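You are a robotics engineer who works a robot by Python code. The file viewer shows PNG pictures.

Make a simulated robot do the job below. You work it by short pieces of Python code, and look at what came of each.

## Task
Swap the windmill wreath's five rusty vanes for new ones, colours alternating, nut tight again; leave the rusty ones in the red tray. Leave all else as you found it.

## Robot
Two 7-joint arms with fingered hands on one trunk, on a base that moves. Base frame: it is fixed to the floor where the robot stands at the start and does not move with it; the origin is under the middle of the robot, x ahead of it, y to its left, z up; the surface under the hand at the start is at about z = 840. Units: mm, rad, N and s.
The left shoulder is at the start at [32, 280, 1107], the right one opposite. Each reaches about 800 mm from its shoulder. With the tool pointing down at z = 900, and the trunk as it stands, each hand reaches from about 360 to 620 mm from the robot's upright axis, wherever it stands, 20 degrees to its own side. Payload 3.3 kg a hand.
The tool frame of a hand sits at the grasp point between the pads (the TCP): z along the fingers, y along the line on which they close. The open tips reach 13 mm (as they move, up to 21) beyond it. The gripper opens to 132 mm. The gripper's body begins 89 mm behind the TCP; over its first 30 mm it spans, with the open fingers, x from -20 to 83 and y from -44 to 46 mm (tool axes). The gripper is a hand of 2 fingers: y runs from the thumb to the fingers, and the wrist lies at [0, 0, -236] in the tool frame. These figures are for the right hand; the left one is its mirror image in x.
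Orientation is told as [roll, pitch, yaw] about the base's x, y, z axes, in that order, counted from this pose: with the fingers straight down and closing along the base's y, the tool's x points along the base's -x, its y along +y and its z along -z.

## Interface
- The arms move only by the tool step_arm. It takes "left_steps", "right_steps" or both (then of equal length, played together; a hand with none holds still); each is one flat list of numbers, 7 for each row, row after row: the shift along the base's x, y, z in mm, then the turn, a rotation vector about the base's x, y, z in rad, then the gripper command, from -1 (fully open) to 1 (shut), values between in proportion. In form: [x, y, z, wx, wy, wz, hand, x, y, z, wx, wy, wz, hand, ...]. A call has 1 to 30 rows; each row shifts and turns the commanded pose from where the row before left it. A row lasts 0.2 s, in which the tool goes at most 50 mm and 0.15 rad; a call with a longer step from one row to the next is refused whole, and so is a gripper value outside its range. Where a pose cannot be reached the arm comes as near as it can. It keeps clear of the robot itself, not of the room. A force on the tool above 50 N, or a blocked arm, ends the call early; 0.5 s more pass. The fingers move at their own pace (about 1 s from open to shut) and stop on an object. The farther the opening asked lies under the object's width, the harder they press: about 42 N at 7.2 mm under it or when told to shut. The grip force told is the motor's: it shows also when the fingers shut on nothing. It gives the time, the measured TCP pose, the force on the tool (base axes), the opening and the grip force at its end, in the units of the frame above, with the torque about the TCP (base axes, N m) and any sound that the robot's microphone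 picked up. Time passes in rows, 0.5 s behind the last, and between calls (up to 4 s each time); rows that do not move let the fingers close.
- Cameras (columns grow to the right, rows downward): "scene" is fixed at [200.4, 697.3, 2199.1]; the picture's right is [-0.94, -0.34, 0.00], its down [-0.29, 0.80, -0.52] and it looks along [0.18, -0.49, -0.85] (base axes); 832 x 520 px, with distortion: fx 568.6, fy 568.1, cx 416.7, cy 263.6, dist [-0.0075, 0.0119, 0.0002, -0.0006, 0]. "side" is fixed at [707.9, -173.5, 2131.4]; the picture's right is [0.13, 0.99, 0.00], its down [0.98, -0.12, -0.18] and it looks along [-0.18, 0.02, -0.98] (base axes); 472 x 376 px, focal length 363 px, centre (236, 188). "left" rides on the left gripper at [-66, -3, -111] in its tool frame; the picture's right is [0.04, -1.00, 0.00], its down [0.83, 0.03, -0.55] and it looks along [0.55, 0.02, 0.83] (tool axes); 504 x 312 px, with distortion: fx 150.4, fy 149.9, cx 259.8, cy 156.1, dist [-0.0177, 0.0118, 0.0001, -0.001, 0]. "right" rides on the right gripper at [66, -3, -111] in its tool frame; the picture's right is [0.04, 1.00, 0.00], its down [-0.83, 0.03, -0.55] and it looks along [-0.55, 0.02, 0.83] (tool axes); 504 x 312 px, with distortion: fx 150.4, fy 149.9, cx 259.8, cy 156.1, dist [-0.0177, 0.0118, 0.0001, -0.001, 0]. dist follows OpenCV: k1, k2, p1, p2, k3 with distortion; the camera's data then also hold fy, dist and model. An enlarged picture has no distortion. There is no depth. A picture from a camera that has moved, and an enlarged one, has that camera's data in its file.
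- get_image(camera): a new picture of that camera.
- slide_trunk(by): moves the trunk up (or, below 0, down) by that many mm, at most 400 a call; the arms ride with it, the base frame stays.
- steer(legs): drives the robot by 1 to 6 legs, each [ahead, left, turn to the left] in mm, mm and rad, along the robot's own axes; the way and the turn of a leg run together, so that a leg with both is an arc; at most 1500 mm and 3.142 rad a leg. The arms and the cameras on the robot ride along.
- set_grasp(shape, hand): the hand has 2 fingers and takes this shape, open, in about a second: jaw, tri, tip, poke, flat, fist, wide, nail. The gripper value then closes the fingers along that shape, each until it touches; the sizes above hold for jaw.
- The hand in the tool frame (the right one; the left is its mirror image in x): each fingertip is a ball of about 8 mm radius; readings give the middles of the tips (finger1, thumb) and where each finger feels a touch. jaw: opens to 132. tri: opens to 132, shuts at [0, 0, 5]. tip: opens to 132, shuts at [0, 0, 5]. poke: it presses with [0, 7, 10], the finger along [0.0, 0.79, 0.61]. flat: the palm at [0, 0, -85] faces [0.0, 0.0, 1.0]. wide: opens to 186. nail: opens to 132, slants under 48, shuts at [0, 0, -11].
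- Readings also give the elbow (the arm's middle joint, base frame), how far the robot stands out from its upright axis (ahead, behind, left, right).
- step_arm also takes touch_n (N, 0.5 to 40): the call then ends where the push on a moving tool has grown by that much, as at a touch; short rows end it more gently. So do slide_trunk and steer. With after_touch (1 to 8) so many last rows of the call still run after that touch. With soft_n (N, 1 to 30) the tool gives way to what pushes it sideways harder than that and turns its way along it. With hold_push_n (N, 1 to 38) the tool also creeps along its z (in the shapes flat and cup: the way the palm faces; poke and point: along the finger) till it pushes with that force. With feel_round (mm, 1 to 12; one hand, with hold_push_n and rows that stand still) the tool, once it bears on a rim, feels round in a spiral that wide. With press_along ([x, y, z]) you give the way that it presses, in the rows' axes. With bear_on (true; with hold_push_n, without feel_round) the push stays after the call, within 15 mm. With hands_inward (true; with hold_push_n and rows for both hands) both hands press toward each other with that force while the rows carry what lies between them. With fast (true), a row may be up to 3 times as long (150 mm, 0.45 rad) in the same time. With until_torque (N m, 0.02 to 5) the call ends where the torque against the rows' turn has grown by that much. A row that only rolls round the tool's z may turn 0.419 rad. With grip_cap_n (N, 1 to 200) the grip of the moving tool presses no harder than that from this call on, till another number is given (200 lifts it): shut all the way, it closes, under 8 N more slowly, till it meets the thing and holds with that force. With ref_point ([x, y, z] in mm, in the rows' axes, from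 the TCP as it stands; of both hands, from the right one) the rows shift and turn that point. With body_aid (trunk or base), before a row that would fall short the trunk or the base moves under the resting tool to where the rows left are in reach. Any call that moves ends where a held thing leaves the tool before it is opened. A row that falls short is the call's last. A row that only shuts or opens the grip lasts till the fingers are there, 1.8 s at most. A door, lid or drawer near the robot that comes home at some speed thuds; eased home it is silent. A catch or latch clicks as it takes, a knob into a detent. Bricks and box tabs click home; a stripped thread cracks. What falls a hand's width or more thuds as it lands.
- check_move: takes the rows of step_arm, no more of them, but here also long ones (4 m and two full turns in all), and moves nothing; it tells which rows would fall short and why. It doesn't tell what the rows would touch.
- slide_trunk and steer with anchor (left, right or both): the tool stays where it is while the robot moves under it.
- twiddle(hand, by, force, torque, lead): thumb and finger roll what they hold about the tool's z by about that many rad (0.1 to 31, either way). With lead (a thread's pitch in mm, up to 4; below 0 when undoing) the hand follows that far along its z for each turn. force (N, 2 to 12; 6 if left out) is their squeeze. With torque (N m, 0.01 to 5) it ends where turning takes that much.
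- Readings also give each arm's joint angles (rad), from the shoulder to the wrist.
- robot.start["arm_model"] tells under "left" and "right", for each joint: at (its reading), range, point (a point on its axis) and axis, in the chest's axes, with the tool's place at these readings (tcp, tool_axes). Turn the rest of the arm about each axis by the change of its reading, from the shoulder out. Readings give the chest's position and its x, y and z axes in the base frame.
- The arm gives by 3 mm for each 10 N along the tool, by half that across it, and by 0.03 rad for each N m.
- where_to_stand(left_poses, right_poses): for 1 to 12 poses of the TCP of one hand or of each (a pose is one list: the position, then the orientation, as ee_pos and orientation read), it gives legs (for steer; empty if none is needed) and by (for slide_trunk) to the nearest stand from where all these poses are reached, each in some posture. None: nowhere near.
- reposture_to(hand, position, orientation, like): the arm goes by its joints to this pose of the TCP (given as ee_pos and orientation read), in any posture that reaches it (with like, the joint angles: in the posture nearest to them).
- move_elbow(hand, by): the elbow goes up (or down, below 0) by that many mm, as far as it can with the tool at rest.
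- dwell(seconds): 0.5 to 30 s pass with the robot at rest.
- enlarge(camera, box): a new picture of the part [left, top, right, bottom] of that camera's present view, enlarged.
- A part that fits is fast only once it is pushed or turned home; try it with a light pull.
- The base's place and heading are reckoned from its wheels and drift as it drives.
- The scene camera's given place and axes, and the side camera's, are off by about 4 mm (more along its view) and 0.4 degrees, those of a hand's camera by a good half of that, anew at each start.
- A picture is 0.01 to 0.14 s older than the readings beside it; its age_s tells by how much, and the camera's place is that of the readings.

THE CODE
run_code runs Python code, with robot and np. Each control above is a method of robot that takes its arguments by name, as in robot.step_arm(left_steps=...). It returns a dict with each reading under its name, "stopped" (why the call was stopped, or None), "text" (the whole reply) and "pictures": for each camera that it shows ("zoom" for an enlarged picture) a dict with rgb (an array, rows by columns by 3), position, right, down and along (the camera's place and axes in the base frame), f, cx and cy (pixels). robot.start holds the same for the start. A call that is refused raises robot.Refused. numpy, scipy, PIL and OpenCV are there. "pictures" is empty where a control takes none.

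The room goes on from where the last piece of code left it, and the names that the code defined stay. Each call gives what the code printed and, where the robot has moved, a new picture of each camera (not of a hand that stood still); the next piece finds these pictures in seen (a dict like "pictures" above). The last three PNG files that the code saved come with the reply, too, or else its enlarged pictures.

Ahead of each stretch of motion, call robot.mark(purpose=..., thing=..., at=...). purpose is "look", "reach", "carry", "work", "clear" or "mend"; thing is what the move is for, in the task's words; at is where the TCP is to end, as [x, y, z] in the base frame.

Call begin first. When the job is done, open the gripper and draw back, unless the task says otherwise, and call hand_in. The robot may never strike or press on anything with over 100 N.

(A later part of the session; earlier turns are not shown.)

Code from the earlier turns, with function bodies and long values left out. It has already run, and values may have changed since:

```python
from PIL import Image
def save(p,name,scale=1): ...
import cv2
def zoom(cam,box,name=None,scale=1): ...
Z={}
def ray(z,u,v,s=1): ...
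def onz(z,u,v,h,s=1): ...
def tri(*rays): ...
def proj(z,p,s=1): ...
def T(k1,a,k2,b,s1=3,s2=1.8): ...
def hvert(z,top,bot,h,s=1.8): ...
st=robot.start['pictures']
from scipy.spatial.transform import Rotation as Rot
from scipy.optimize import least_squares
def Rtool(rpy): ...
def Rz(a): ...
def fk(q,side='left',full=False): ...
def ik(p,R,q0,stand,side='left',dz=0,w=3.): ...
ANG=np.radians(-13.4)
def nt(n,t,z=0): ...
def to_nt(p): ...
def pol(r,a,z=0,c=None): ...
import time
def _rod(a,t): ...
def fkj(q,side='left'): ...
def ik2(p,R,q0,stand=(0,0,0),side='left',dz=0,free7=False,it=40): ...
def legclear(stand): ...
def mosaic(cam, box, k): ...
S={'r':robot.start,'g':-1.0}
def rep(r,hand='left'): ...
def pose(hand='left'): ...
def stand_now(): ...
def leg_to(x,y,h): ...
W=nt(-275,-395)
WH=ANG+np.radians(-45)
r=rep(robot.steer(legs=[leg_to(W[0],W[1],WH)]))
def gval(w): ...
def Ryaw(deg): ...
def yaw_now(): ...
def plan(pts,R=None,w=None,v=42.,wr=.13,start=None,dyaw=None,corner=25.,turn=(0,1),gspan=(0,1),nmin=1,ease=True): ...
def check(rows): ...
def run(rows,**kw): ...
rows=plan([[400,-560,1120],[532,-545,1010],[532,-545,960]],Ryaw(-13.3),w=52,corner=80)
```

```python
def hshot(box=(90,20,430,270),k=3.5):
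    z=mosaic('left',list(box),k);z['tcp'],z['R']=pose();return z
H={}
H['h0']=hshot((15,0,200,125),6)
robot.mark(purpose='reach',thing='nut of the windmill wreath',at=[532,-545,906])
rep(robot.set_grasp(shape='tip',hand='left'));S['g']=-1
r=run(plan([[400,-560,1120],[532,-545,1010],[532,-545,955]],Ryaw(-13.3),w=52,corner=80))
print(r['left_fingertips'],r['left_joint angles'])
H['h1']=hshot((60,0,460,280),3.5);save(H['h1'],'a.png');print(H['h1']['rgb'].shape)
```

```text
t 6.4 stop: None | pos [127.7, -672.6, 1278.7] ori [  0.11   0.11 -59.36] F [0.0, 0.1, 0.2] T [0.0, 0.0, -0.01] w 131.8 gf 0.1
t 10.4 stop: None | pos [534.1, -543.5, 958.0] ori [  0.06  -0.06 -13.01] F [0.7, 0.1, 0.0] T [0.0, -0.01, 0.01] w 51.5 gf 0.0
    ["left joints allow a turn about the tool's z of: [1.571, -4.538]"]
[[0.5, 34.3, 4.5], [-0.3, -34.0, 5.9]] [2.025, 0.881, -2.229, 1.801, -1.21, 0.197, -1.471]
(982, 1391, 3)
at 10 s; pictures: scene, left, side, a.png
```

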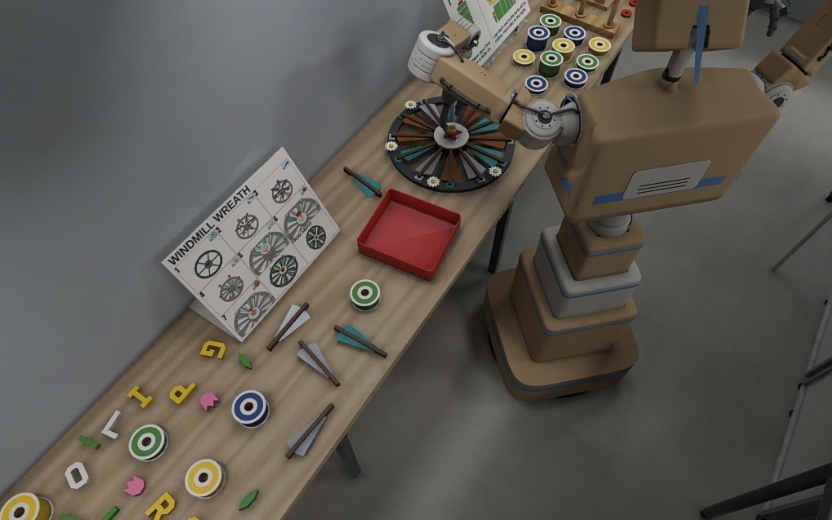

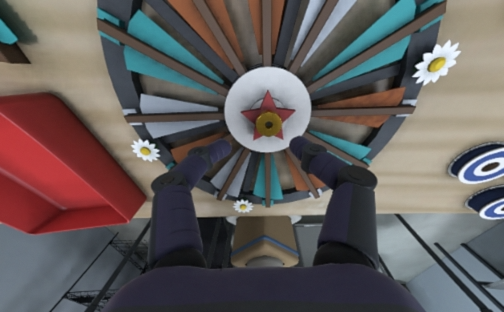

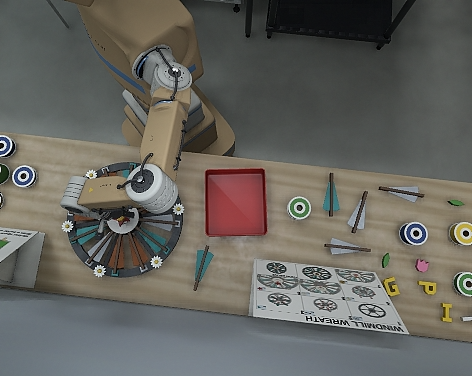

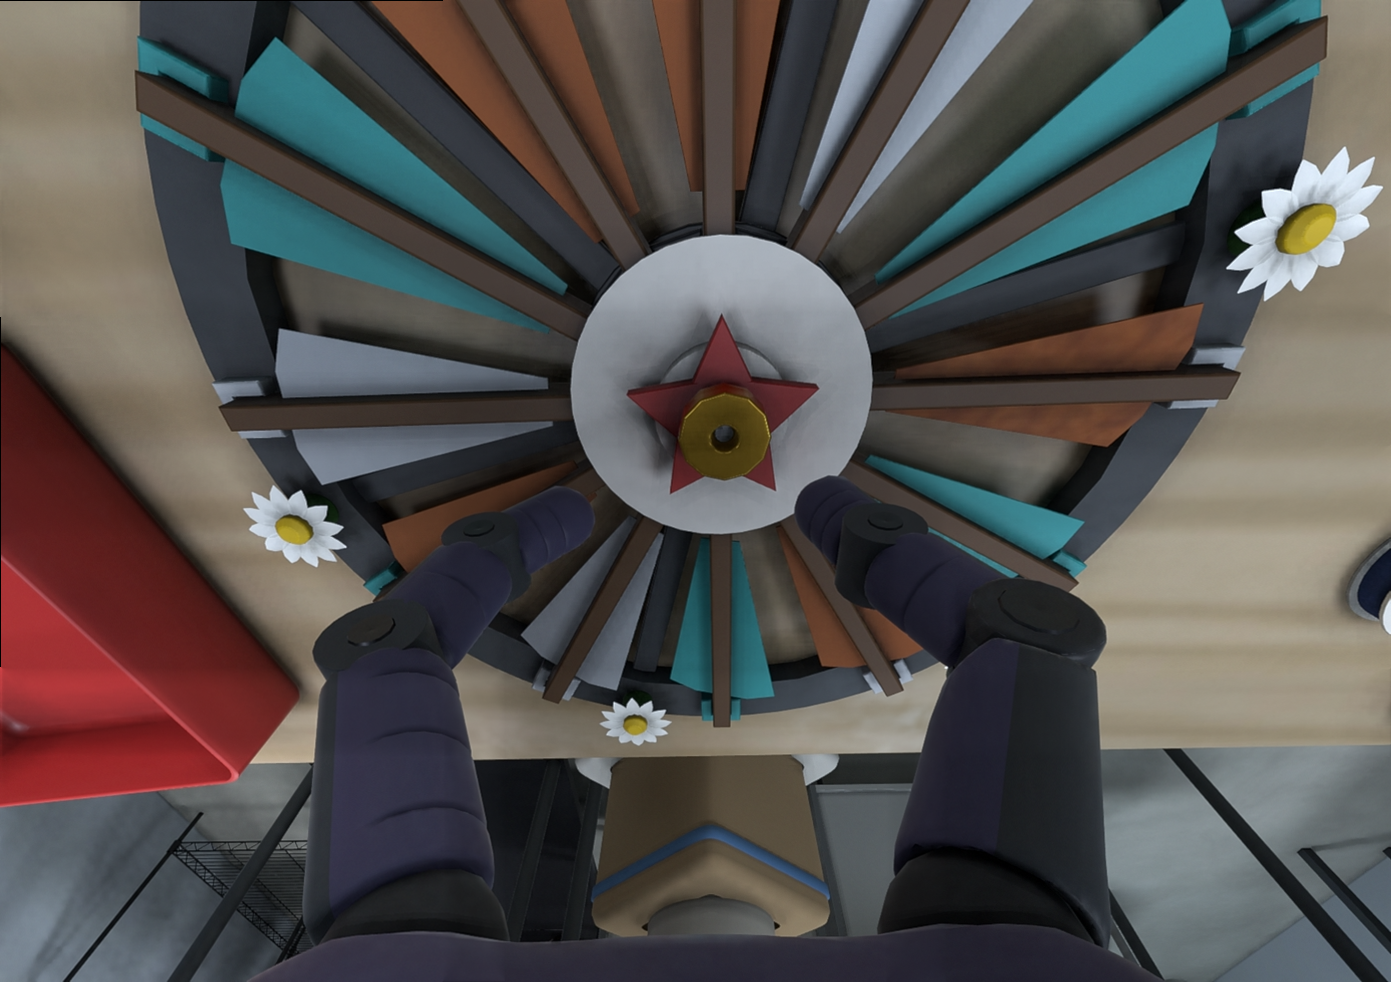

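```python
from scipy.ndimage import map_coordinates, gaussian_filter
D=dict(ro=190.5,L=156.,hw=5.,hs=16.,zb=-8.,pitch=.245,s0=32.3,w0=9.,s1=131.5,w1=30.,s2=137.,w2=15.,
       pw=11.6,p0=179.,p1=197.,pz=-10.,pin=6.,pr=191.5,rimz=-16.,rimr=206.,rimb=-30.,
       dr=57.5,dz=4.,br=25.,bz=14.,nr=15.,nz=35.)
def boxsolid(lo,hi):
    return np.r_[np.eye(3),-np.eye(3)],np.r_[hi,-np.array(lo)]
def prism(xy,z0,z1):
    xy=np.array(xy,float);e=np.roll(xy,-1,0)-xy;n=np.c_[e[:,1],-e[:,0],np.zeros(len(xy))];n/=np.linalg.norm(n,axis=1)[:,None]
    if ((xy.mean(0)-xy[0])@n[0,:2])>0: n=-n
    return np.r_[n,[[0,0,1],[0,0,-1]]],np.r_[(n[:,:2]*xy).sum(1),z1,-z0]
def cyl(r,z0,z1,c=(0,0),n=24):
    a=np.arange(n)*2*np.pi/n;return prism(np.c_[c[0]+r*np.cos(a),c[1]+r*np.sin(a)],z0,z1)
def tf_solid(s,R,t):
    A=s[0]@R.T;return A,s[1]+A@t
def seg(a,b,n,n1=None,n2=None,tag=''):
    s=((np.arange(n)+.5)/n)[:,None];a=np.array(a,float);b=np.array(b,float);p=a+(b-a)*s;d=(b-a)/np.linalg.norm(b-a)
    z=np.zeros(3);return np.c_[p,np.tile(np.r_[d,z if n1 is None else n1,z if n2 is None else n2],(n,1))]
def circ(r,z,n,top=True,c=(0,0),always=False):
    a=(np.arange(n)+.5)*2*np.pi/n;o=np.c_[np.cos(a),np.sin(a),0*a];k=0. if always else 1.
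    return np.c_[o*r+[c[0],c[1],z],-o[:,1],o[:,0],0*a,o*k,np.tile([0,0,k if top else -k],(n,1))]
def tf_e(E,R,t): return np.c_[E[:,:3]@R.T+t,E[:,3:6]@R.T,E[:,6:9]@R.T,E[:,9:12]@R.T]
EX,EY,EZ=np.eye(3)
def vane_model(d,dens=1):
    # frame: x from inner (0) to outer end (L), z=0 at the stick's top
    L,h,hs=d['L'],d['hw'],d['hs'];E=[];c,s=np.cos(d['pitch']),np.sin(d['pitch'])
    B=lambda x,y:(x,y*c,d['zb']+y*s)
    for g in (1,-1):
        E+=[seg((2,g*h,0),(L-2,g*h,0),20*dens,EZ,g*EY),seg((2,g*h,-hs),(d['s0']-2,g*h,-hs),4*dens,-EZ,g*EY),seg((d['s2']+2,g*h,-hs),(L-1,g*h,-hs),2*dens,-EZ,g*EY)]
        E+=[seg(B(d['s0'],g*d['w0']),B(d['s1'],g*d['w1']),14*dens),seg(B(d['s1'],g*d['w1']),B(d['s2'],g*d['w2']),3*dens),seg(B(d['s2'],g*d['w2']),B(d['s2'],g*(h+1)),2*dens),seg(B(d['s0'],g*(h+1)),B(d['s0'],g*(d['w0']-.7)),1*dens)]
        E+=[seg(B(d['s0']+3,g*(h+.05)/c),B(d['s2']-3,g*(h+.05)/c),10*dens)]
        for x,e in ((0,-EX),(L,EX)): E+=[seg((x,g*h,-1),(x,g*h,-hs+1),3*dens,e,g*EY)]
    for x,e in ((0,-EX),(L,EX)): E+=[seg((x,-h+1,0),(x,h-1,0),4*dens,e,EZ),seg((x,-h+1,-hs),(x,h-1,-hs),3*dens,e,-EZ)]
    bl=prism([(d['s0'],d['w0']),(d['s1'],d['w1']),(d['s2'],d['w2']),(d['s2'],-d['w2']),(d['s1'],-d['w1']),(d['s0'],-d['w0'])],-.3,0)
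    return np.vstack(E),[boxsolid((0,-h,-hs),(L,h,0)),tf_solid(bl,_rod(EX,d['pitch']),np.array([0,0,d['zb']]))]
def pocket_model(d):
    w,a,b,z,z0,wi,ri=d['pw'],d['p0'],d['p1'],d['pz'],d['rimz'],d['pin'],d['pr'];E=[];So=[boxsolid((ri,-w,z0),(b,w,z))]
    for g in (1,-1):
        E+=[seg((a+1,g*w,z),(b-1,g*w,z),4,EZ,g*EY),seg((a+1,g*w,z0),(b-1,g*w,z0),3,-EZ,g*EY),seg((a,g*(wi+1),z),(a,g*(w-1),z),1,EZ,-EX),seg((a,g*(wi+1),z0),(a,g*(w-1),z0),1,-EZ,-EX),seg((a+1,g*wi,z),(ri-1,g*wi,z),2,EZ,-g*EY)]
        So.append(boxsolid((a,min(g*w,g*wi),z0),(b,max(g*w,g*wi),z)))
    E+=[seg((b,-w+1,z),(b,w-1,z),5,EZ,EX),seg((b,-w+1,z0),(b,w-1,z0),4,-EZ,EX),seg((ri,-wi+1,z),(ri,wi-1,z),2,EZ,-EX)]
    return np.vstack(E),So
STATE=dict(vanes=set(range(12)),disc=True,nut=True)
FLOW=[105,45,-15,-75,-135]
def wreath_model(d,state,solids=True):
    Ev,Sv=vane_model(d);Ep,Sp=pocket_model(d);E=[];So=[]
    for k in range(12):
        R=Rz(k*np.pi/6);t=R@[d['ro']-d['L'],0,0];E.append(tf_e(Ep,R,np.zeros(3)))
        if k in state['vanes']: E.append(tf_e(Ev,R,t))
        if solids:
            So+=[tf_solid(s,R,np.zeros(3)) for s in Sp]
            if k in state['vanes']: So+=[tf_solid(s,R,t) for s in Sv]
            So.append(tf_solid(boxsolid((180,-47,d['rimb']),(199,47,d['rimz']-.1)),R,np.zeros(3)))
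    E+=[circ(d['rimr'],d['rimz'],120),circ(d['rimr'],d['rimb'],120,False)]
    if state['disc']: E+=[circ(d['dr'],d['dz'],60,always=True)];So+=[cyl(d['dr']-.3,0,d['dz'])]
    if state['nut']: E+=[circ(d['nr'],d['nz'],24)];So+=[cyl(d['nr']-.5,d['nz']-14,d['nz'])]
    if solids:
        So+=[cyl(23,-3,1,pol(194,a,c=(0,0))[:2],10) for a in FLOW]+[cyl(10,-16,0,pol(194,a,c=(0,0))[:2],8) for a in FLOW]+[cyl(56,-30,-10)]
    return np.vstack(E),So
def occluded(o,Pt,So,eps=.9):
    d=Pt-o;Ln=np.linalg.norm(d,axis=1);d=d/Ln[:,None];occ=np.zeros(len(Pt),bool)
    for A,b in So:
        den=d@A.T;num=(b-.12-A@o)[None,:]
        with np.errstate(divide='ignore',invalid='ignore'): t=num/den
        t0=np.where(den<0,t,-1e9).max(1);t1=np.where(den>0,t,1e9).min(1)
        occ|=(t0<t1)&(t0<Ln-eps)&(t1>0)
    return occ
def handmask(z):
    if 'mask' in z: return z['mask']
    im=cv2.GaussianBlur(z['rgb'],(0,0),2).astype(np.float32);r_,g_,b_=im[...,0],im[...,1],im[...,2]
    m=((b_>g_*1.28)&(r_>g_*.93)&(b_>r_*1.15)).astype(np.uint8) if 'tcp' in z else np.zeros(r_.shape,np.uint8)
    k=int(z['f']/60);m=cv2.morphologyEx(m,cv2.MORPH_OPEN,np.ones((k,k),np.uint8))
    n,lab,stt,_=cv2.connectedComponentsWithStats(m);m=np.isin(lab,[i for i in range(1,n) if stt[i,4]>(z['f']/14)**2]).astype(np.uint8)
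    z['mask']=cv2.dilate(m,np.ones((2*k+1,2*k+1),np.uint8))>0;return z['mask']
def detect(z,E,So,rng,thr=2.):
    if 'lab' not in z: z['lab']=gaussian_filter(np.sqrt(z['rgb'].astype(np.float32))*16,(.8,.8,0))
    o=np.array(z['position'],float);Pt=E[:,:3];v=o-Pt;v/=np.linalg.norm(v,axis=1)[:,None]
    a,b=(v*E[:,6:9]).sum(1),(v*E[:,9:12]).sum(1);alw=np.abs(E[:,6:9]).sum(1)==0
    ok=(alw|(a*b<0))&(-v@np.array(z['along'])>.2)
    uv=proj(z,Pt);h,w=z['rgb'].shape[:2];m=rng+5
    ok&=(uv[:,0]>m)&(uv[:,0]<w-m)&(uv[:,1]>m)&(uv[:,1]<h-m);idx=np.where(ok)[0]
    idx=idx[~handmask(z)[uv[idx,1].astype(int),uv[idx,0].astype(int)]];idx=idx[~occluded(o,Pt[idx],So)]
    uv=uv[idx];t=proj(z,Pt[idx]+E[idx,3:6]*.5)-uv;t/=np.linalg.norm(t,axis=1)[:,None];n=np.c_[-t[:,1],t[:,0]]
    s=np.arange(-rng-1,rng+1.01,.5);prof=0
    for k in (-1.5,0,1.5):
        X=uv[:,None,:]+t[:,None,:]*k+n[:,None,:]*s[None,:,None]-.5
        prof=prof+np.stack([map_coordinates(z['lab'][...,c],[X[...,1],X[...,0]],order=1,mode='nearest') for c in range(3)],-1)/3
    G=np.linalg.norm(prof[:,2:]-prof[:,:-2],axis=2);s=s[1:-1]
    pk=np.zeros_like(G,bool);pk[:,1:-1]=(G[:,1:-1]>=G[:,:-2])&(G[:,1:-1]>G[:,2:])
    j=(G*pk*np.exp(-(s/rng)**2*.7)).argmax(1).clip(1,len(s)-2);i=np.arange(len(j));g0,g1,g2=G[i,j-1],G[i,j],G[i,j+1]
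    off=s[j]+.25*(g0-g2)/np.minimum(g0-2*g1+g2,-1e-6);good=(g1>thr)&pk[i,j]
    return idx[good],(uv+n*off[:,None])[good],n[good],np.minimum(g1[good]/12,1)
def x2Rt(x): return Rot.from_rotvec([x[3],x[4],0]).as_matrix()@Rz(x[5]),np.array(x[:3])
def fit(z,model,x0,rngs=(14,9,6,4,3),free=(0,1,2,3,4,5),extra=(),prior=None,verbose=True):
    E,So=model;x=np.array(x0,float);free=list(free)
    for rng in rngs:
        R,t=x2Rt(x);idx,q,n,wt=detect(z,tf_e(E,R,t),[tf_solid(s,R,t) for s in So]+list(extra),rng)
        def f(y):
            xx=x.copy();xx[free]=y;R,t=x2Rt(xx);r=((proj(z,E[idx,:3]@R.T+t)-q)*n).sum(1)*wt
            return r if prior is None else np.r_[r,prior(xx)]
        s=least_squares(f,x[free],loss='cauchy',f_scale=max(.5,rng/6),x_scale=np.array([1,1,1,.01,.01,.01])[free]);x[free]=s.x
    res=s.fun[:len(idx)]/wt;z['dbg']=(proj(z,E[idx,:3]@x2Rt(x)[0].T+x[:3]),res)
    if verbose: print('fit',x[:3],np.degrees(x[3:]),'n',len(idx),'med',np.median(np.abs(res)).round(2),'inl',np.mean(np.abs(res)<1).round(2))
    return x
def show(z,name,dbg=None,scale=1):
    im=cv2.resize(z['rgb'],None,fx=scale,fy=scale,interpolation=cv2.INTER_CUBIC)
    for uv,res in (dbg or [z['dbg']]):
        for p,r_ in zip(uv*scale,res): cv2.circle(im,(int(p[0]),int(p[1])),1,(0,255,0) if abs(r_)<1 else (255,0,0),-1)
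    Image.fromarray(im).save(name)
XW=np.array([532,-545.4,870,0,0,np.radians(-13.3)])
M=wreath_model(D,STATE);XS={}
for k,z in (('side',Z['side0']),('scene',Z['scene0']),('right',Z['right0']),('h0',H['h0']),('h1',H['h1'])):
    XS[k]=fit(z,M,XW,rngs=(20,14,9,6,4,3) if k[0] in 'hr' else (6,4,3))
show(H['h1'],'a.png');show(Z['scene0'],'b.png',scale=1.6)
```

```text
fit [ 532.25 -544.85  875.66] [ -0.03   0.13 -13.4 ] n 1231 med 0.28 inl 0.81
fit [ 531.46 -542.16  872.87] [  0.07   0.21 -13.18] n 1086 med 0.44 inl 0.84
fit [ 537.21 -548.02  875.47] [  0.14  -0.11 -13.26] n 895 med 0.49 inl 0.79
fit [ 534.15 -551.72  873.36] [  0.08  -0.08 -13.42] n 893 med 0.53 inl 0.82
fit [ 533.18 -555.48  874.35] [ -0.05   0.1  -13.47] n 814 med 0.41 inl 0.86
at 10 s; pictures: a.png, b.png
```

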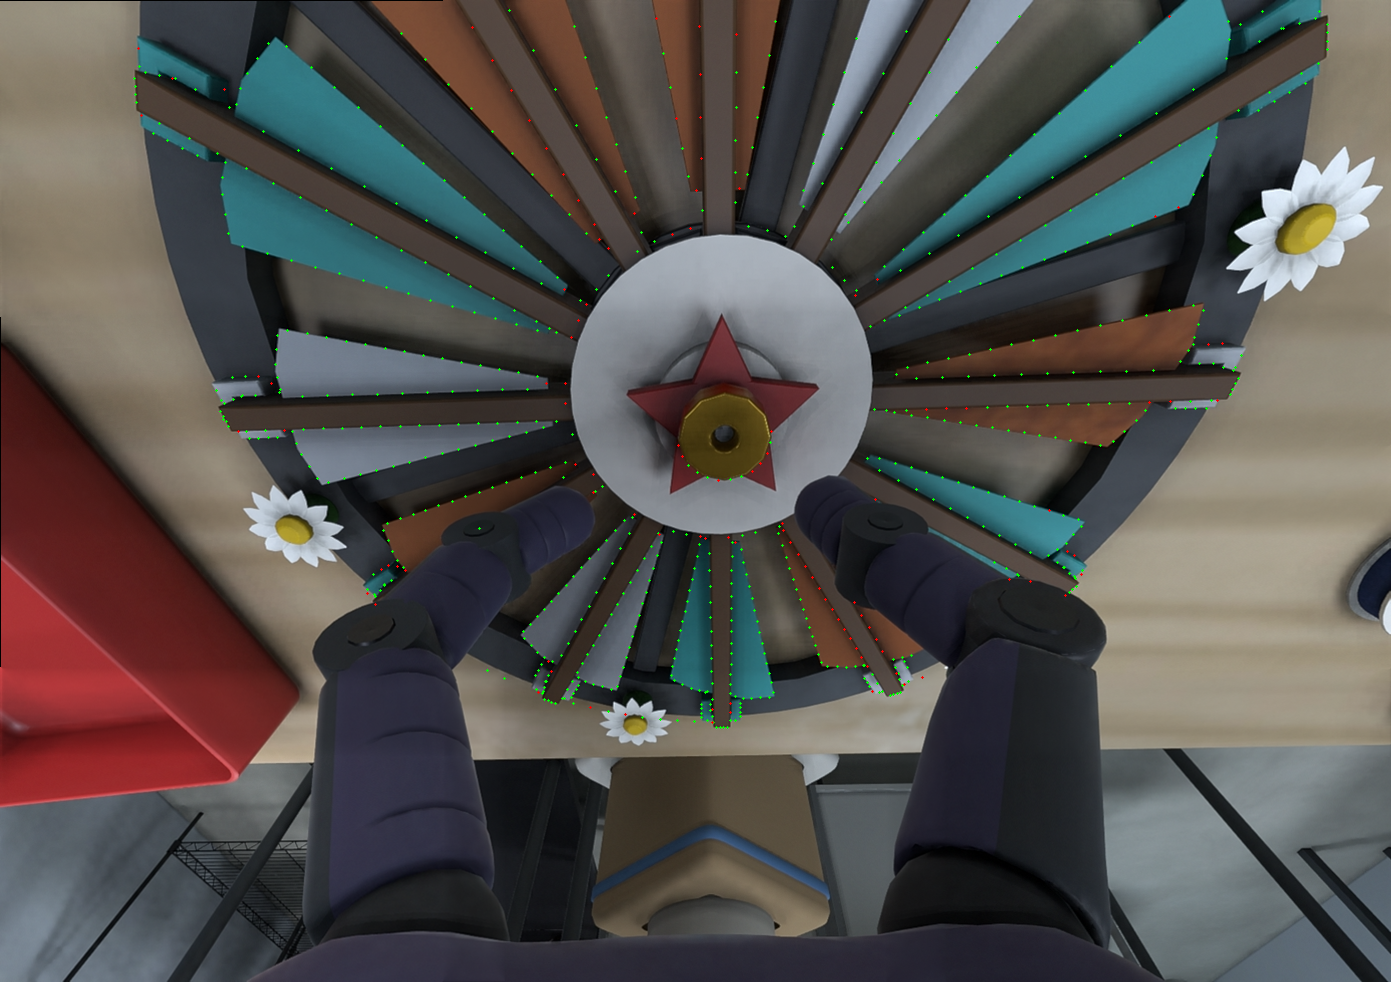

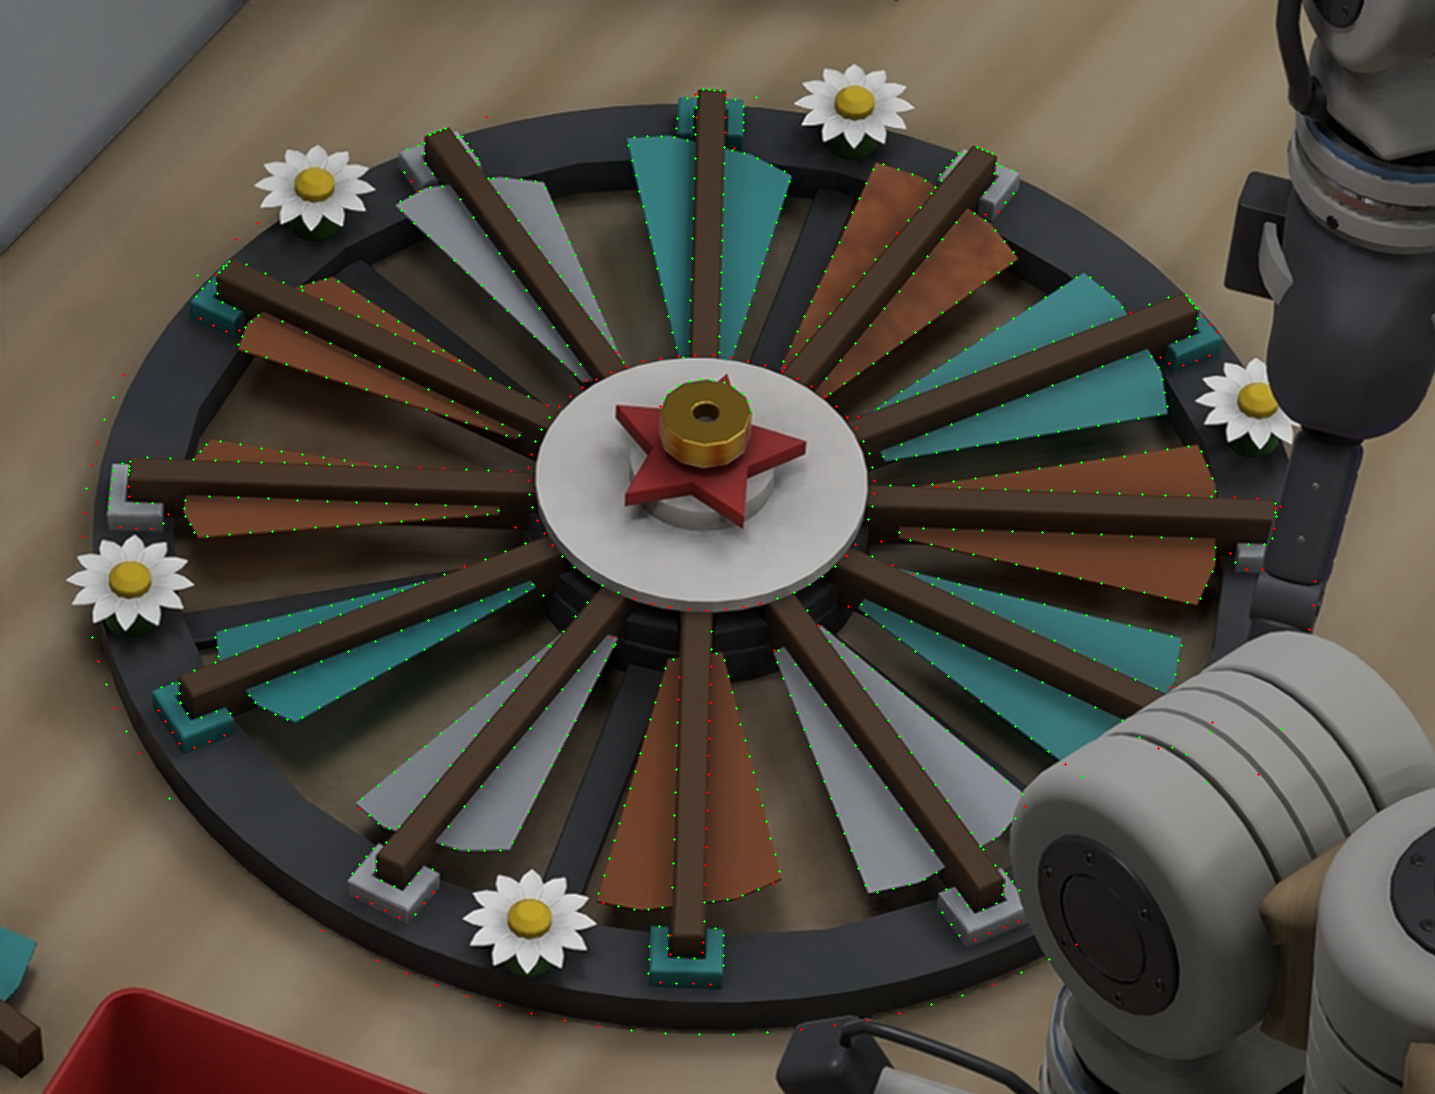

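```python
views={'side':Z['side0'],'scene':Z['scene0'],'right':Z['right0'],'h0':H['h0'],'h1':H['h1']}
D.update(dr=54.5,rimr=203.)
def refine(views,XS,keys,state,rngs=(8,5,3,3)):
    for rng in rngs:
        obs={}
        for k,z in views.items():
            E,So=wreath_model(D,state[k] if k in state else state);R,t=x2Rt(XS[k]);obs[k]=detect(z,tf_e(E,R,t),[tf_solid(s,R,t) for s in So],rng)
        def f(y):
            d=dict(D);d.update(zip(keys,y[:len(keys)]));out=[];cache={}
            for i,(k,z) in enumerate(views.items()):
                s_=state[k] if k in state else state
                if id(s_) not in cache: cache[id(s_)]=wreath_model(d,s_,False)[0]
                E=cache[id(s_)];R,t=x2Rt(y[len(keys)+6*i:len(keys)+6*i+6]);idx,q,n,wt=obs[k]
                out.append(((proj(z,E[idx,:3]@R.T+t)-q)*n).sum(1)*wt)
            return np.concatenate(out+[(y[:len(keys)]-[D[k] for k in keys])*.2])
        y0=np.r_[[D[k] for k in keys],np.concatenate([XS[k] for k in views])]
        s=least_squares(f,y0,loss='cauchy',f_scale=max(.5,rng/6),x_scale='jac',max_nfev=12)
        D.update(zip(keys,[float(v) for v in s.x[:len(keys)]]))
        for i,k in enumerate(views): XS[k]=s.x[len(keys)+6*i:len(keys)+6*i+6]
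    print({k:round(v,2) for k,v in D.items()})
t0=time.time()
refine(views,XS,['hw','hs','zb','pitch','s0','w0','s1','w1','s2','w2','pw','p0','p1','pz','pin','pr','rimz','rimr','rimb','dr','dz','nr','nz'],STATE)
print(time.time()-t0)
M=wreath_model(D,STATE)
for k,z in views.items(): XS[k]=fit(z,M,XS[k],rngs=(3,))
show(H['h1'],'a.png');show(Z['right0'],'b.png',scale=1.3)
```

```text
{'ro': 190.5, 'L': 156.0, 'hw': 4.89, 'hs': 16.87, 'zb': -7.59, 'pitch': 0.24, 's0': 31.83, 'w0': 9.02, 's1': 130.8, 'w1': 30.01, 's2': 136.81, 'w2': 14.93, 'pw': 11.32, 'p0': 178.88, 'p1': 196.98, 'pz': -9.65, 'pin': 5.87, 'pr': 191.45, 'rimz': -17.5, 'rimr': 202.57, 'rimb': -31.29, 'dr': 54.93, 'dz': 5.55, 'br': 25.0, 'bz': 14.0, 'nr': 14.53, 'nz': 35.24}
4.6844024658203125
fit [ 532.45 -544.37  876.91] [ -0.05   0.1  -13.39] n 1270 med 0.18 inl 0.87
fit [ 530.78 -539.76  875.22] [  0.11   0.19 -13.17] n 1122 med 0.16 inl 0.93
fit [ 536.94 -547.92  875.57] [  0.15  -0.1  -13.27] n 922 med 0.17 inl 0.93
fit [ 533.27 -552.15  874.43] [  0.03   0.01 -13.43] n 914 med 0.21 inl 0.93
fit [ 533.23 -555.48  874.36] [ -0.05   0.08 -13.47] n 875 med 0.2 inl 0.92
at 10 s; pictures: a.png, b.png
```

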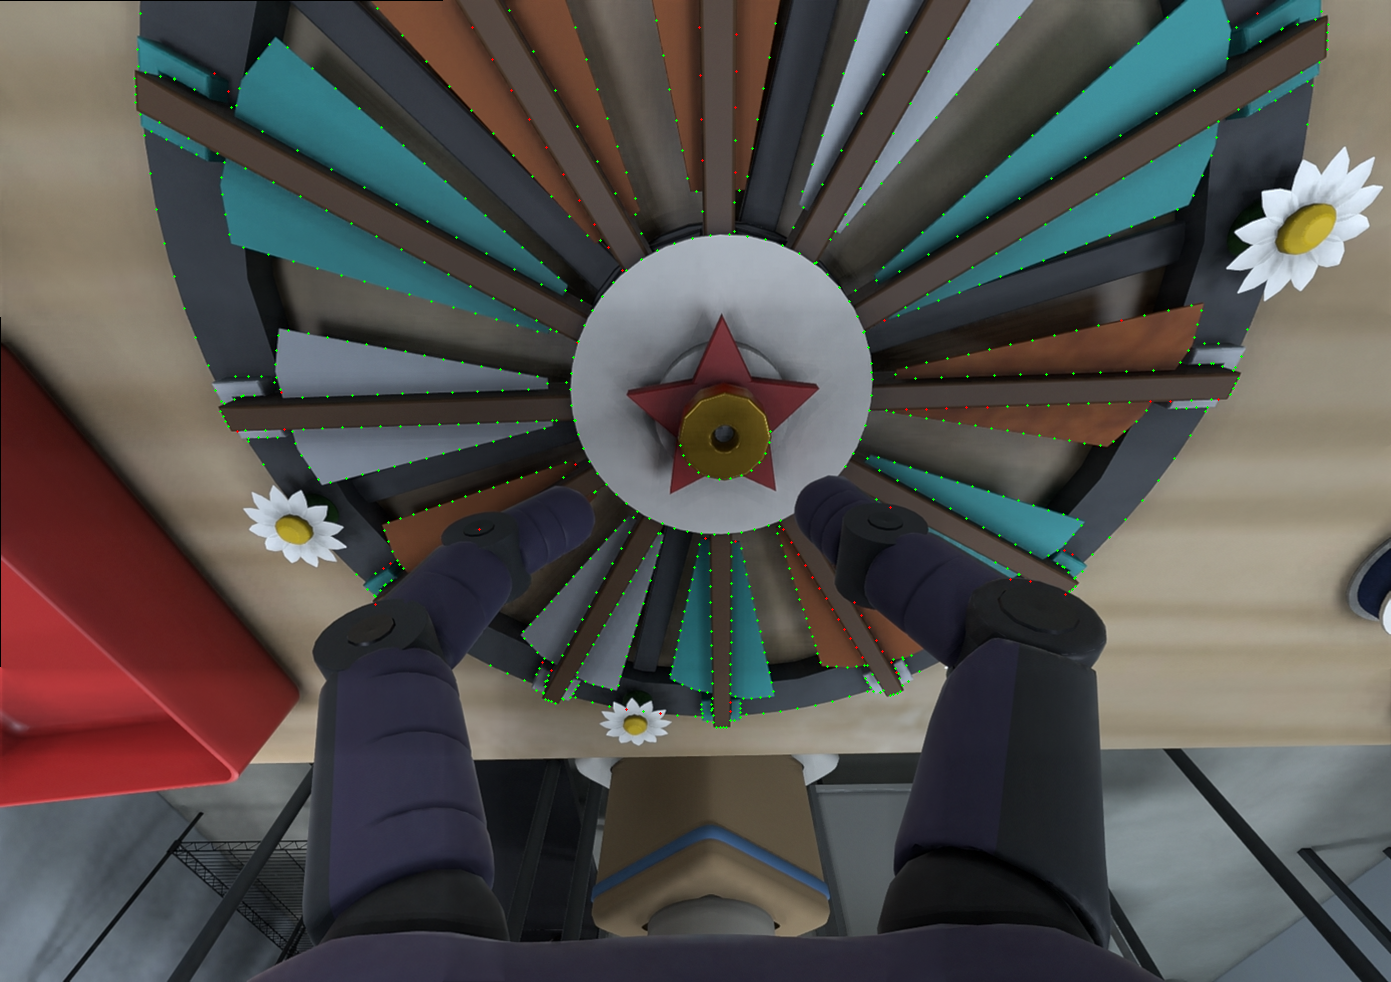

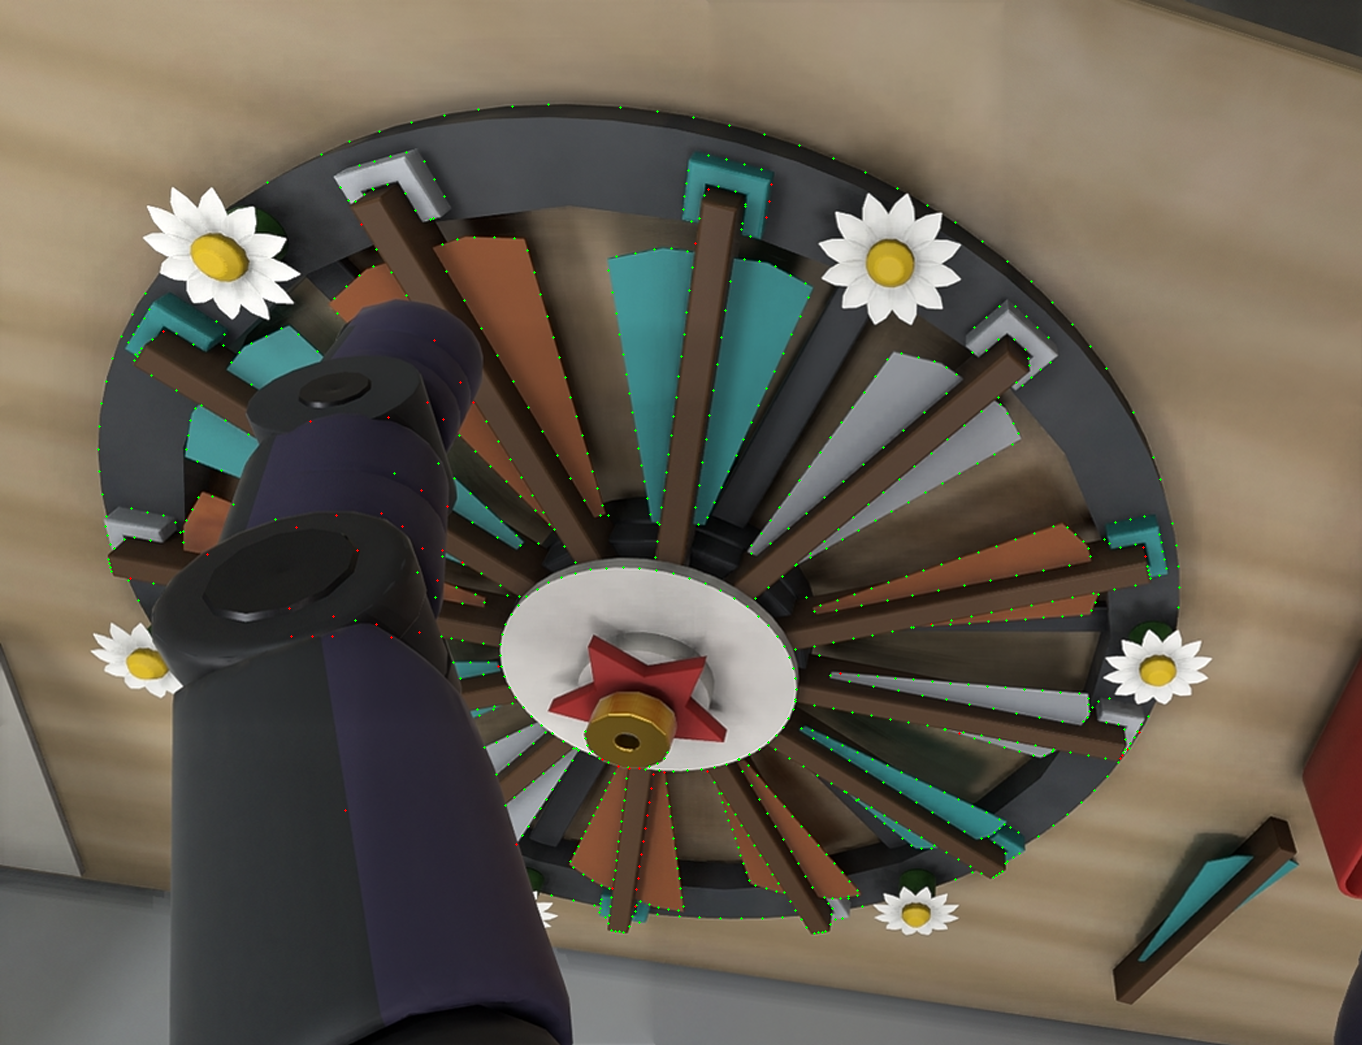

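```python
z=H['h1']
def camtool(z):
    Rc=np.c_[z['right'],z['down'],z['along']];return z['R'].T@(np.array(z['position'])-z['tcp']),z['R'].T@Rc
print(camtool(z),camtool(H['h0']))
zt=hshot((215,90,320,155),6)
im=cv2.resize(zt['rgb'],None,fx=2,fy=2,interpolation=cv2.INTER_CUBIC)
def ballpts(z,c,r,n=60):
    o=np.array(z['position']);v=c-o;d=np.linalg.norm(v);v/=d;a=np.cross(v,[1,0,0]);a/=np.linalg.norm(a);b=np.cross(v,a);th=np.arange(n)*2*np.pi/n
    return proj(z,c-v*r*r/d+r*np.sqrt(1-r*r/d/d)*(np.cos(th)[:,None]*a+np.sin(th)[:,None]*b))
for f_ in S['r']['left_fingertips']:
    for p in ballpts(zt,zt['tcp']+zt['R']@f_,8)*2: cv2.circle(im,(int(p[0]),int(p[1])),1,(0,255,0),-1)
Image.fromarray(im).save('a.png')
Z['sc_hub']=zoom('scene',[412,105,492,155],'b.png',1.5)
def wray(z,x,u,v,s=1):
    o,d=ray(z,u,v,s);R,t=x2Rt(x);return R.T@(o-t),R.T@d
# star tips, wreath frame
for a,b in [((722,314),(615,405)),((627,393),(625,494)),((670,493),(743,514)),((775,490),(806,441)),((819,387),(726,374))]:
    p,e=tri(wray(H['h1'],XS['h1'],*a),wray(Z['scene0'],XS['scene'],*b,1.6));print(p,np.hypot(*p[:2]).round(1),np.degrees(np.arctan2(p[1],p[0])).round(1),np.round(e,2))
for nm,uv in dict(notch=(694,378),boss=(700,345),nuthole=(724,438)).items():
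    o,d=wray(H['h1'],XS['h1'],*uv)
    for h in {'notch':(21,),'boss':(14,),'nuthole':(35.2,)}[nm]: p=o+d*(h-o[2])/d[2];print(nm,p,np.hypot(*p[:2]))
```

```text
(array([ -66.18,   -4.23, -110.64]), array([[ 0.04,  0.83,  0.55],
       [-1.  ,  0.04,  0.02],
       [-0.  , -0.55,  0.83]])) (array([ -65.04,   -1.47, -110.63]), array([[ 0.04,  0.83,  0.55],
       [-1.  ,  0.03,  0.02],
       [ 0.  , -0.55,  0.83]]))
[34.4  -0.01 20.02] 34.4 -0.0 [0.18 0.18]
[10.83 31.94 19.68] 33.7 71.3 [0.18 0.18]
[-26.67  19.62  20.85] 33.1 143.7 [0.16 0.16]
[-27.08 -19.7   20.39] 33.5 -144.0 [0.34 0.34]
[ 10.85 -32.2   19.9 ] 34.0 -71.4 [0.09 0.09]
notch [15.57  9.39 21.  ] 18.17660484157189
boss [24.3   7.12 14.  ] 25.317002751048477
nuthole [ 0.17  0.25 35.2 ] 0.30357779297551896
at 10 s; pictures: a.png, b.png
```

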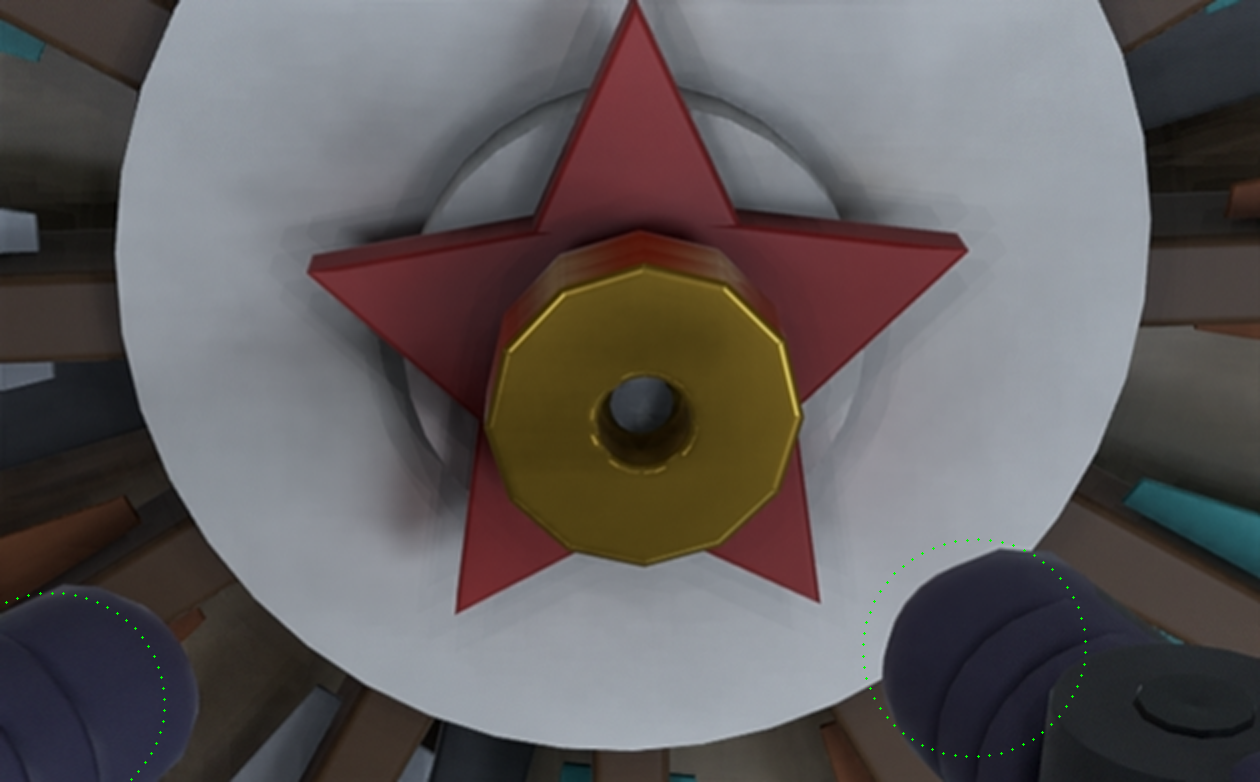

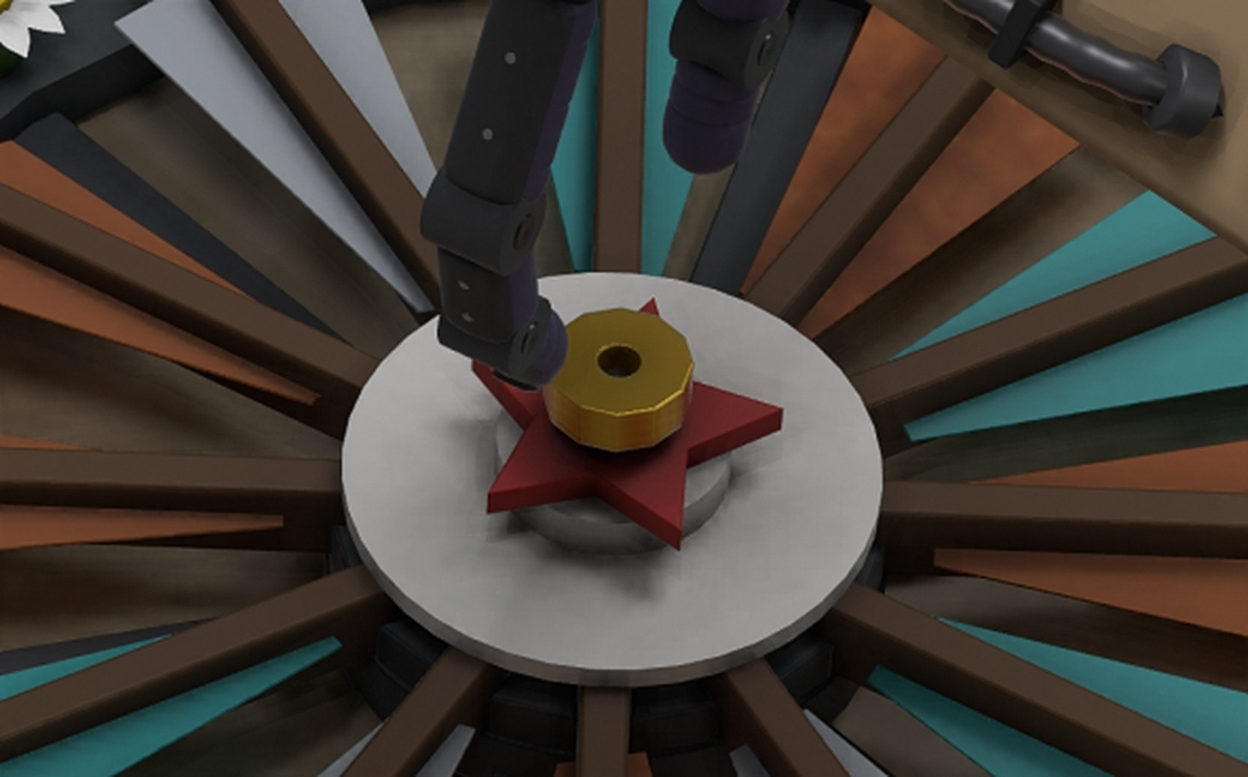

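```python
g=robot.get_image(camera='left');print(g.keys(),g['text']);print({k:v for k,v in g['pictures']['left'].items() if k!='rgb'})
g=robot.enlarge(camera='left',box=[200,100,300,162]);print(g.keys(),g['text']);print({k:v for k,v in g['pictures']['zoom'].items() if k!='rgb'})
print({k:v for k,v in S['r']['pictures']['left'].items() if k!='rgb'} if 'left' in S['r']['pictures'] else S['r']['pictures'].keys())
print({k:v for k,v in seen['left'].items() if k!='rgb'} if 'left' in seen else None)
print(H['h1']['position'],zt['position'],H['h1']['tcp'])
z=dict(st['left']);z['tcp']=np.array(robot.start['left_ee_pos']);z['R']=Rtool(robot.start['left_orientation']);a,b=camtool(z);print(a,np.round(b,4).tolist())
for k in H: a,b=camtool(H[k]);print(a,np.round(b,4).tolist())
print(S['r']['text'])
```

```text
dict_keys(['stopped', 'text', 'taken', 'pictures']) taken
{'position': array([ 597.5, -562.6, 1068.7]), 'right': array([-0.27, -0.96,  0.  ]), 'down': array([-0.8 ,  0.22,  0.55]), 'along': array([-0.53,  0.15, -0.83]), 'f': 150.4, 'cx': 259.8, 'cy': 156.1, 'fy': 149.9, 'dist': array([-0.02,  0.01,  0.  , -0.  ,  0.  ]), 'model': 'radial', 'age_s': 0.045}
dict_keys(['stopped', 'text', '5.00 times; it has an f, cx and cy of its own', 'pictures']) 5.00 times; it has an f, cx and cy of its own
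{'position': array([ 597.5, -562.6, 1068.7]), 'right': array([-0.27, -0.96,  0.  ]), 'down': array([-0.8 ,  0.22,  0.55]), 'along': array([-0.53,  0.15, -0.83]), 'f': 752.1, 'cx': 300.9, 'cy': 282.7, 'age_s': 0.045}
dict_keys([])
{'position': array([ 597.5, -562.6, 1068.7]), 'right': array([-0.27, -0.96,  0.  ]), 'down': array([-0.8 ,  0.22,  0.55]), 'along': array([-0.53,  0.15, -0.83]), 'f': 150.4, 'cx': 259.8, 'cy': 156.1, 'fy': 149.9, 'dist': array([-0.02,  0.01,  0.  , -0.  ,  0.  ]), 'model': 'radial', 'age_s': 0.045}
[ 597.5 -562.6 1068.7] [ 597.5 -562.6 1068.7] [ 534.1 -543.5  958. ]
[ -65.98   -3.78 -109.54] [[0.0407, 0.833, 0.5516], [-0.9992, 0.0344, 0.0218], [-0.0007, -0.5521, 0.8339]]
[ -65.04   -1.47 -110.63] [[0.0384, 0.8325, 0.5528], [-0.9993, 0.0314, 0.0219], [0.001, -0.5531, 0.833]]
[ -66.18   -4.23 -110.64] [[0.0415, 0.8318, 0.5535], [-0.9992, 0.0353, 0.0218], [-0.0014, -0.554, 0.8325]]
clock: 10.4
left_ee_pos: [534.1, -543.5, 958.0]
left_orientation: [0.001, -0.001, -0.227]
left_wrist_force: [0.7, 0.1, 0.0]
left_torque: [0.0, -0.01, 0.01]
left_width: 51.5
left_grip_force: 0.0
left_shape: tip
left_fingertips: [[0.5, 34.3, 4.5], [-0.3, -34.0, 5.9]]
left_joint angles: [2.025, 0.881, -2.229, 1.801, -1.21, 0.197, -1.471]
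left_elbow: [536.8, -346.8, 1326.8]
right_ee_pos: [-201.7, -910.8, 1175.1]
right_orientation: [-0.001, 0.002, -1.035]
right_wrist_force: [-0.5, 0.2, 0.7]
right_torque: [0.02, -0.02, 0.01]
right_width: 132.1
right_grip_force: 0.0
right_shape: jaw
right_fingertips: [[-0.2, 74.2, 5.1], [0.2, -73.3, 5.1]]
right_joint angles: [-0.166, 2.508, 0.246, 1.852, -1.18, 0.853, 0.674]
right_elbow: [-328.3, -721.2, 1485.4]
left joints allow a turn about the tool's z of: [1.571, -4.538]
trunk travel left (down, up): [-539.0, 222.0]
robot x, y, heading: [7.5, -413.0, -1.031]
stands out: [452.0, 311.0, 566.0, 519.0]
chest position: [12.5, -420.5, 1256.2]
chest axes: [[0.5108, -0.8596, -0.0154], [0.8597, 0.5108, 0.0], [0.0079, -0.0132, 0.9999]]
at 10 s; pictures: 084_zoom.png
```

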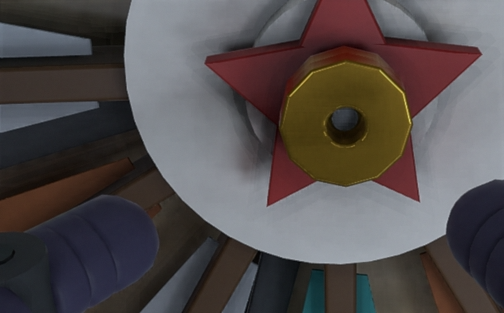

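```python
def orth(M_):
    u,_,vt=np.linalg.svd(M_);return u@vt
MT=np.array([-66.0,-2.3,-110.6]);MR=orth(np.array([[0.040,0.8324,0.5526],[-0.9992,0.0337,0.0218],[-0.0004,-0.553,0.8331]]))
S['cp']=np.array([533.5,-544.3,957.]);S['cR']=Rtool([0,0,np.radians(-13.05)])
def mpose(): 
    r=S['r'];return np.array(r['left_ee_pos'],float),Rtool(r['left_orientation'])
def pose(hand='left'): return S['cp'].copy(),S['cR'].copy()
def yaw_now():
    x=-S['cR'][:,0];return np.degrees(np.arctan2(x[1],x[0]))
def resync(): S['cp'],S['cR']=mpose()
def run(rows,**kw):
    rows=np.asarray(rows,float)
    for i in range(0,len(rows),30):
        part=rows[i:i+30]
        r=robot.step_arm(left_steps=[float(x) for x in part.ravel()],**kw);S['g']=float(part[-1,6]);rep(r)
        for x in part: S['cp']=S['cp']+x[:3];S['cR']=Rot.from_rotvec(x[3:6]).as_matrix()@S['cR']
        if r['stopped'] or 'hold_push_n' in kw or 'soft_n' in kw: resync()
        else:
            p,R=mpose();print('    meas-cmd',p-S['cp'],np.degrees(Rot.from_matrix(R@S['cR'].T).as_rotvec()),'q',r['left_joint angles'])
        if r['stopped']: break
    return r
def setcam(z):
    z['position']=z['tcp']+z['R']@MT;z['right'],z['down'],z['along']=(z['R']@MR).T
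def hshot(box=(60,0,460,280),k=3.5):
    z=mosaic('left',list(box),k);z['rep']=(np.array(z['position']),np.c_[z['right'],z['down'],z['along']])
    z['tcp'],z['R']=pose();z['tips']=S['r']['left_fingertips'];setcam(z);return z
z=H['h1'];z['rep']=(np.array(z['position']),np.c_[z['right'],z['down'],z['along']]);z['tcp'],z['R']=pose();setcam(z)
XW=fit(z,M,XS['h1'])
def wp(r,a,h):  # point of the wreath frame: radius, angle (deg), height over the stick tops
    return np.array([XW[0]+r*np.cos(XW[5]+np.radians(a)),XW[1]+r*np.sin(XW[5]+np.radians(a)),XW[2]+h])
tgt=wp(0,0,30.5+5.2);print(tgt)
robot.mark(purpose='reach',thing='nut of the windmill wreath',at=tgt.tolist())
r=run(plan([tgt+[0,0,22],tgt],w=42,v=18,corner=15))
H['h2']=z=hshot();x=fit(z,M,XW);show(z,'a.png');print(z['rep'][0]-z['position'],H['h1']['rep'][0]-H['h1']['position'])
zoom('scene',[412,105,492,155],'b.png',1.5);
```

```text
fit [ 533.04 -554.39  873.27] [ -0.05   0.08 -13.43] n 875 med 0.2 inl 0.91
[ 533.04 -554.39  908.97]
t 11.5 stop: None | pos [532.9, -551.8, 909.2] ori [  0.06   0.06 -13.01] F [0.2, 0.7, -0.3] T [-0.02, -0.04, 0.0] w 41.0 gf 0.0
    ["left joints allow a turn about the tool's z of: [1.571, -4.538]"]
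    meas-cmd [-0.14  2.59  0.23] [0.07 0.04 0.04] q [1.838, 0.855, -2.173, 1.717, -1.145, 0.106, -1.501]
fit [ 533.82 -556.18  873.17] [ -0.16  -0.01 -13.4 ] n 799 med 0.24 inl 0.92
[-0.92  1.93  0.43] [ 0.22 -1.16  1.1 ]
at 11 s; pictures: scene, left, side, a.png, b.png
```

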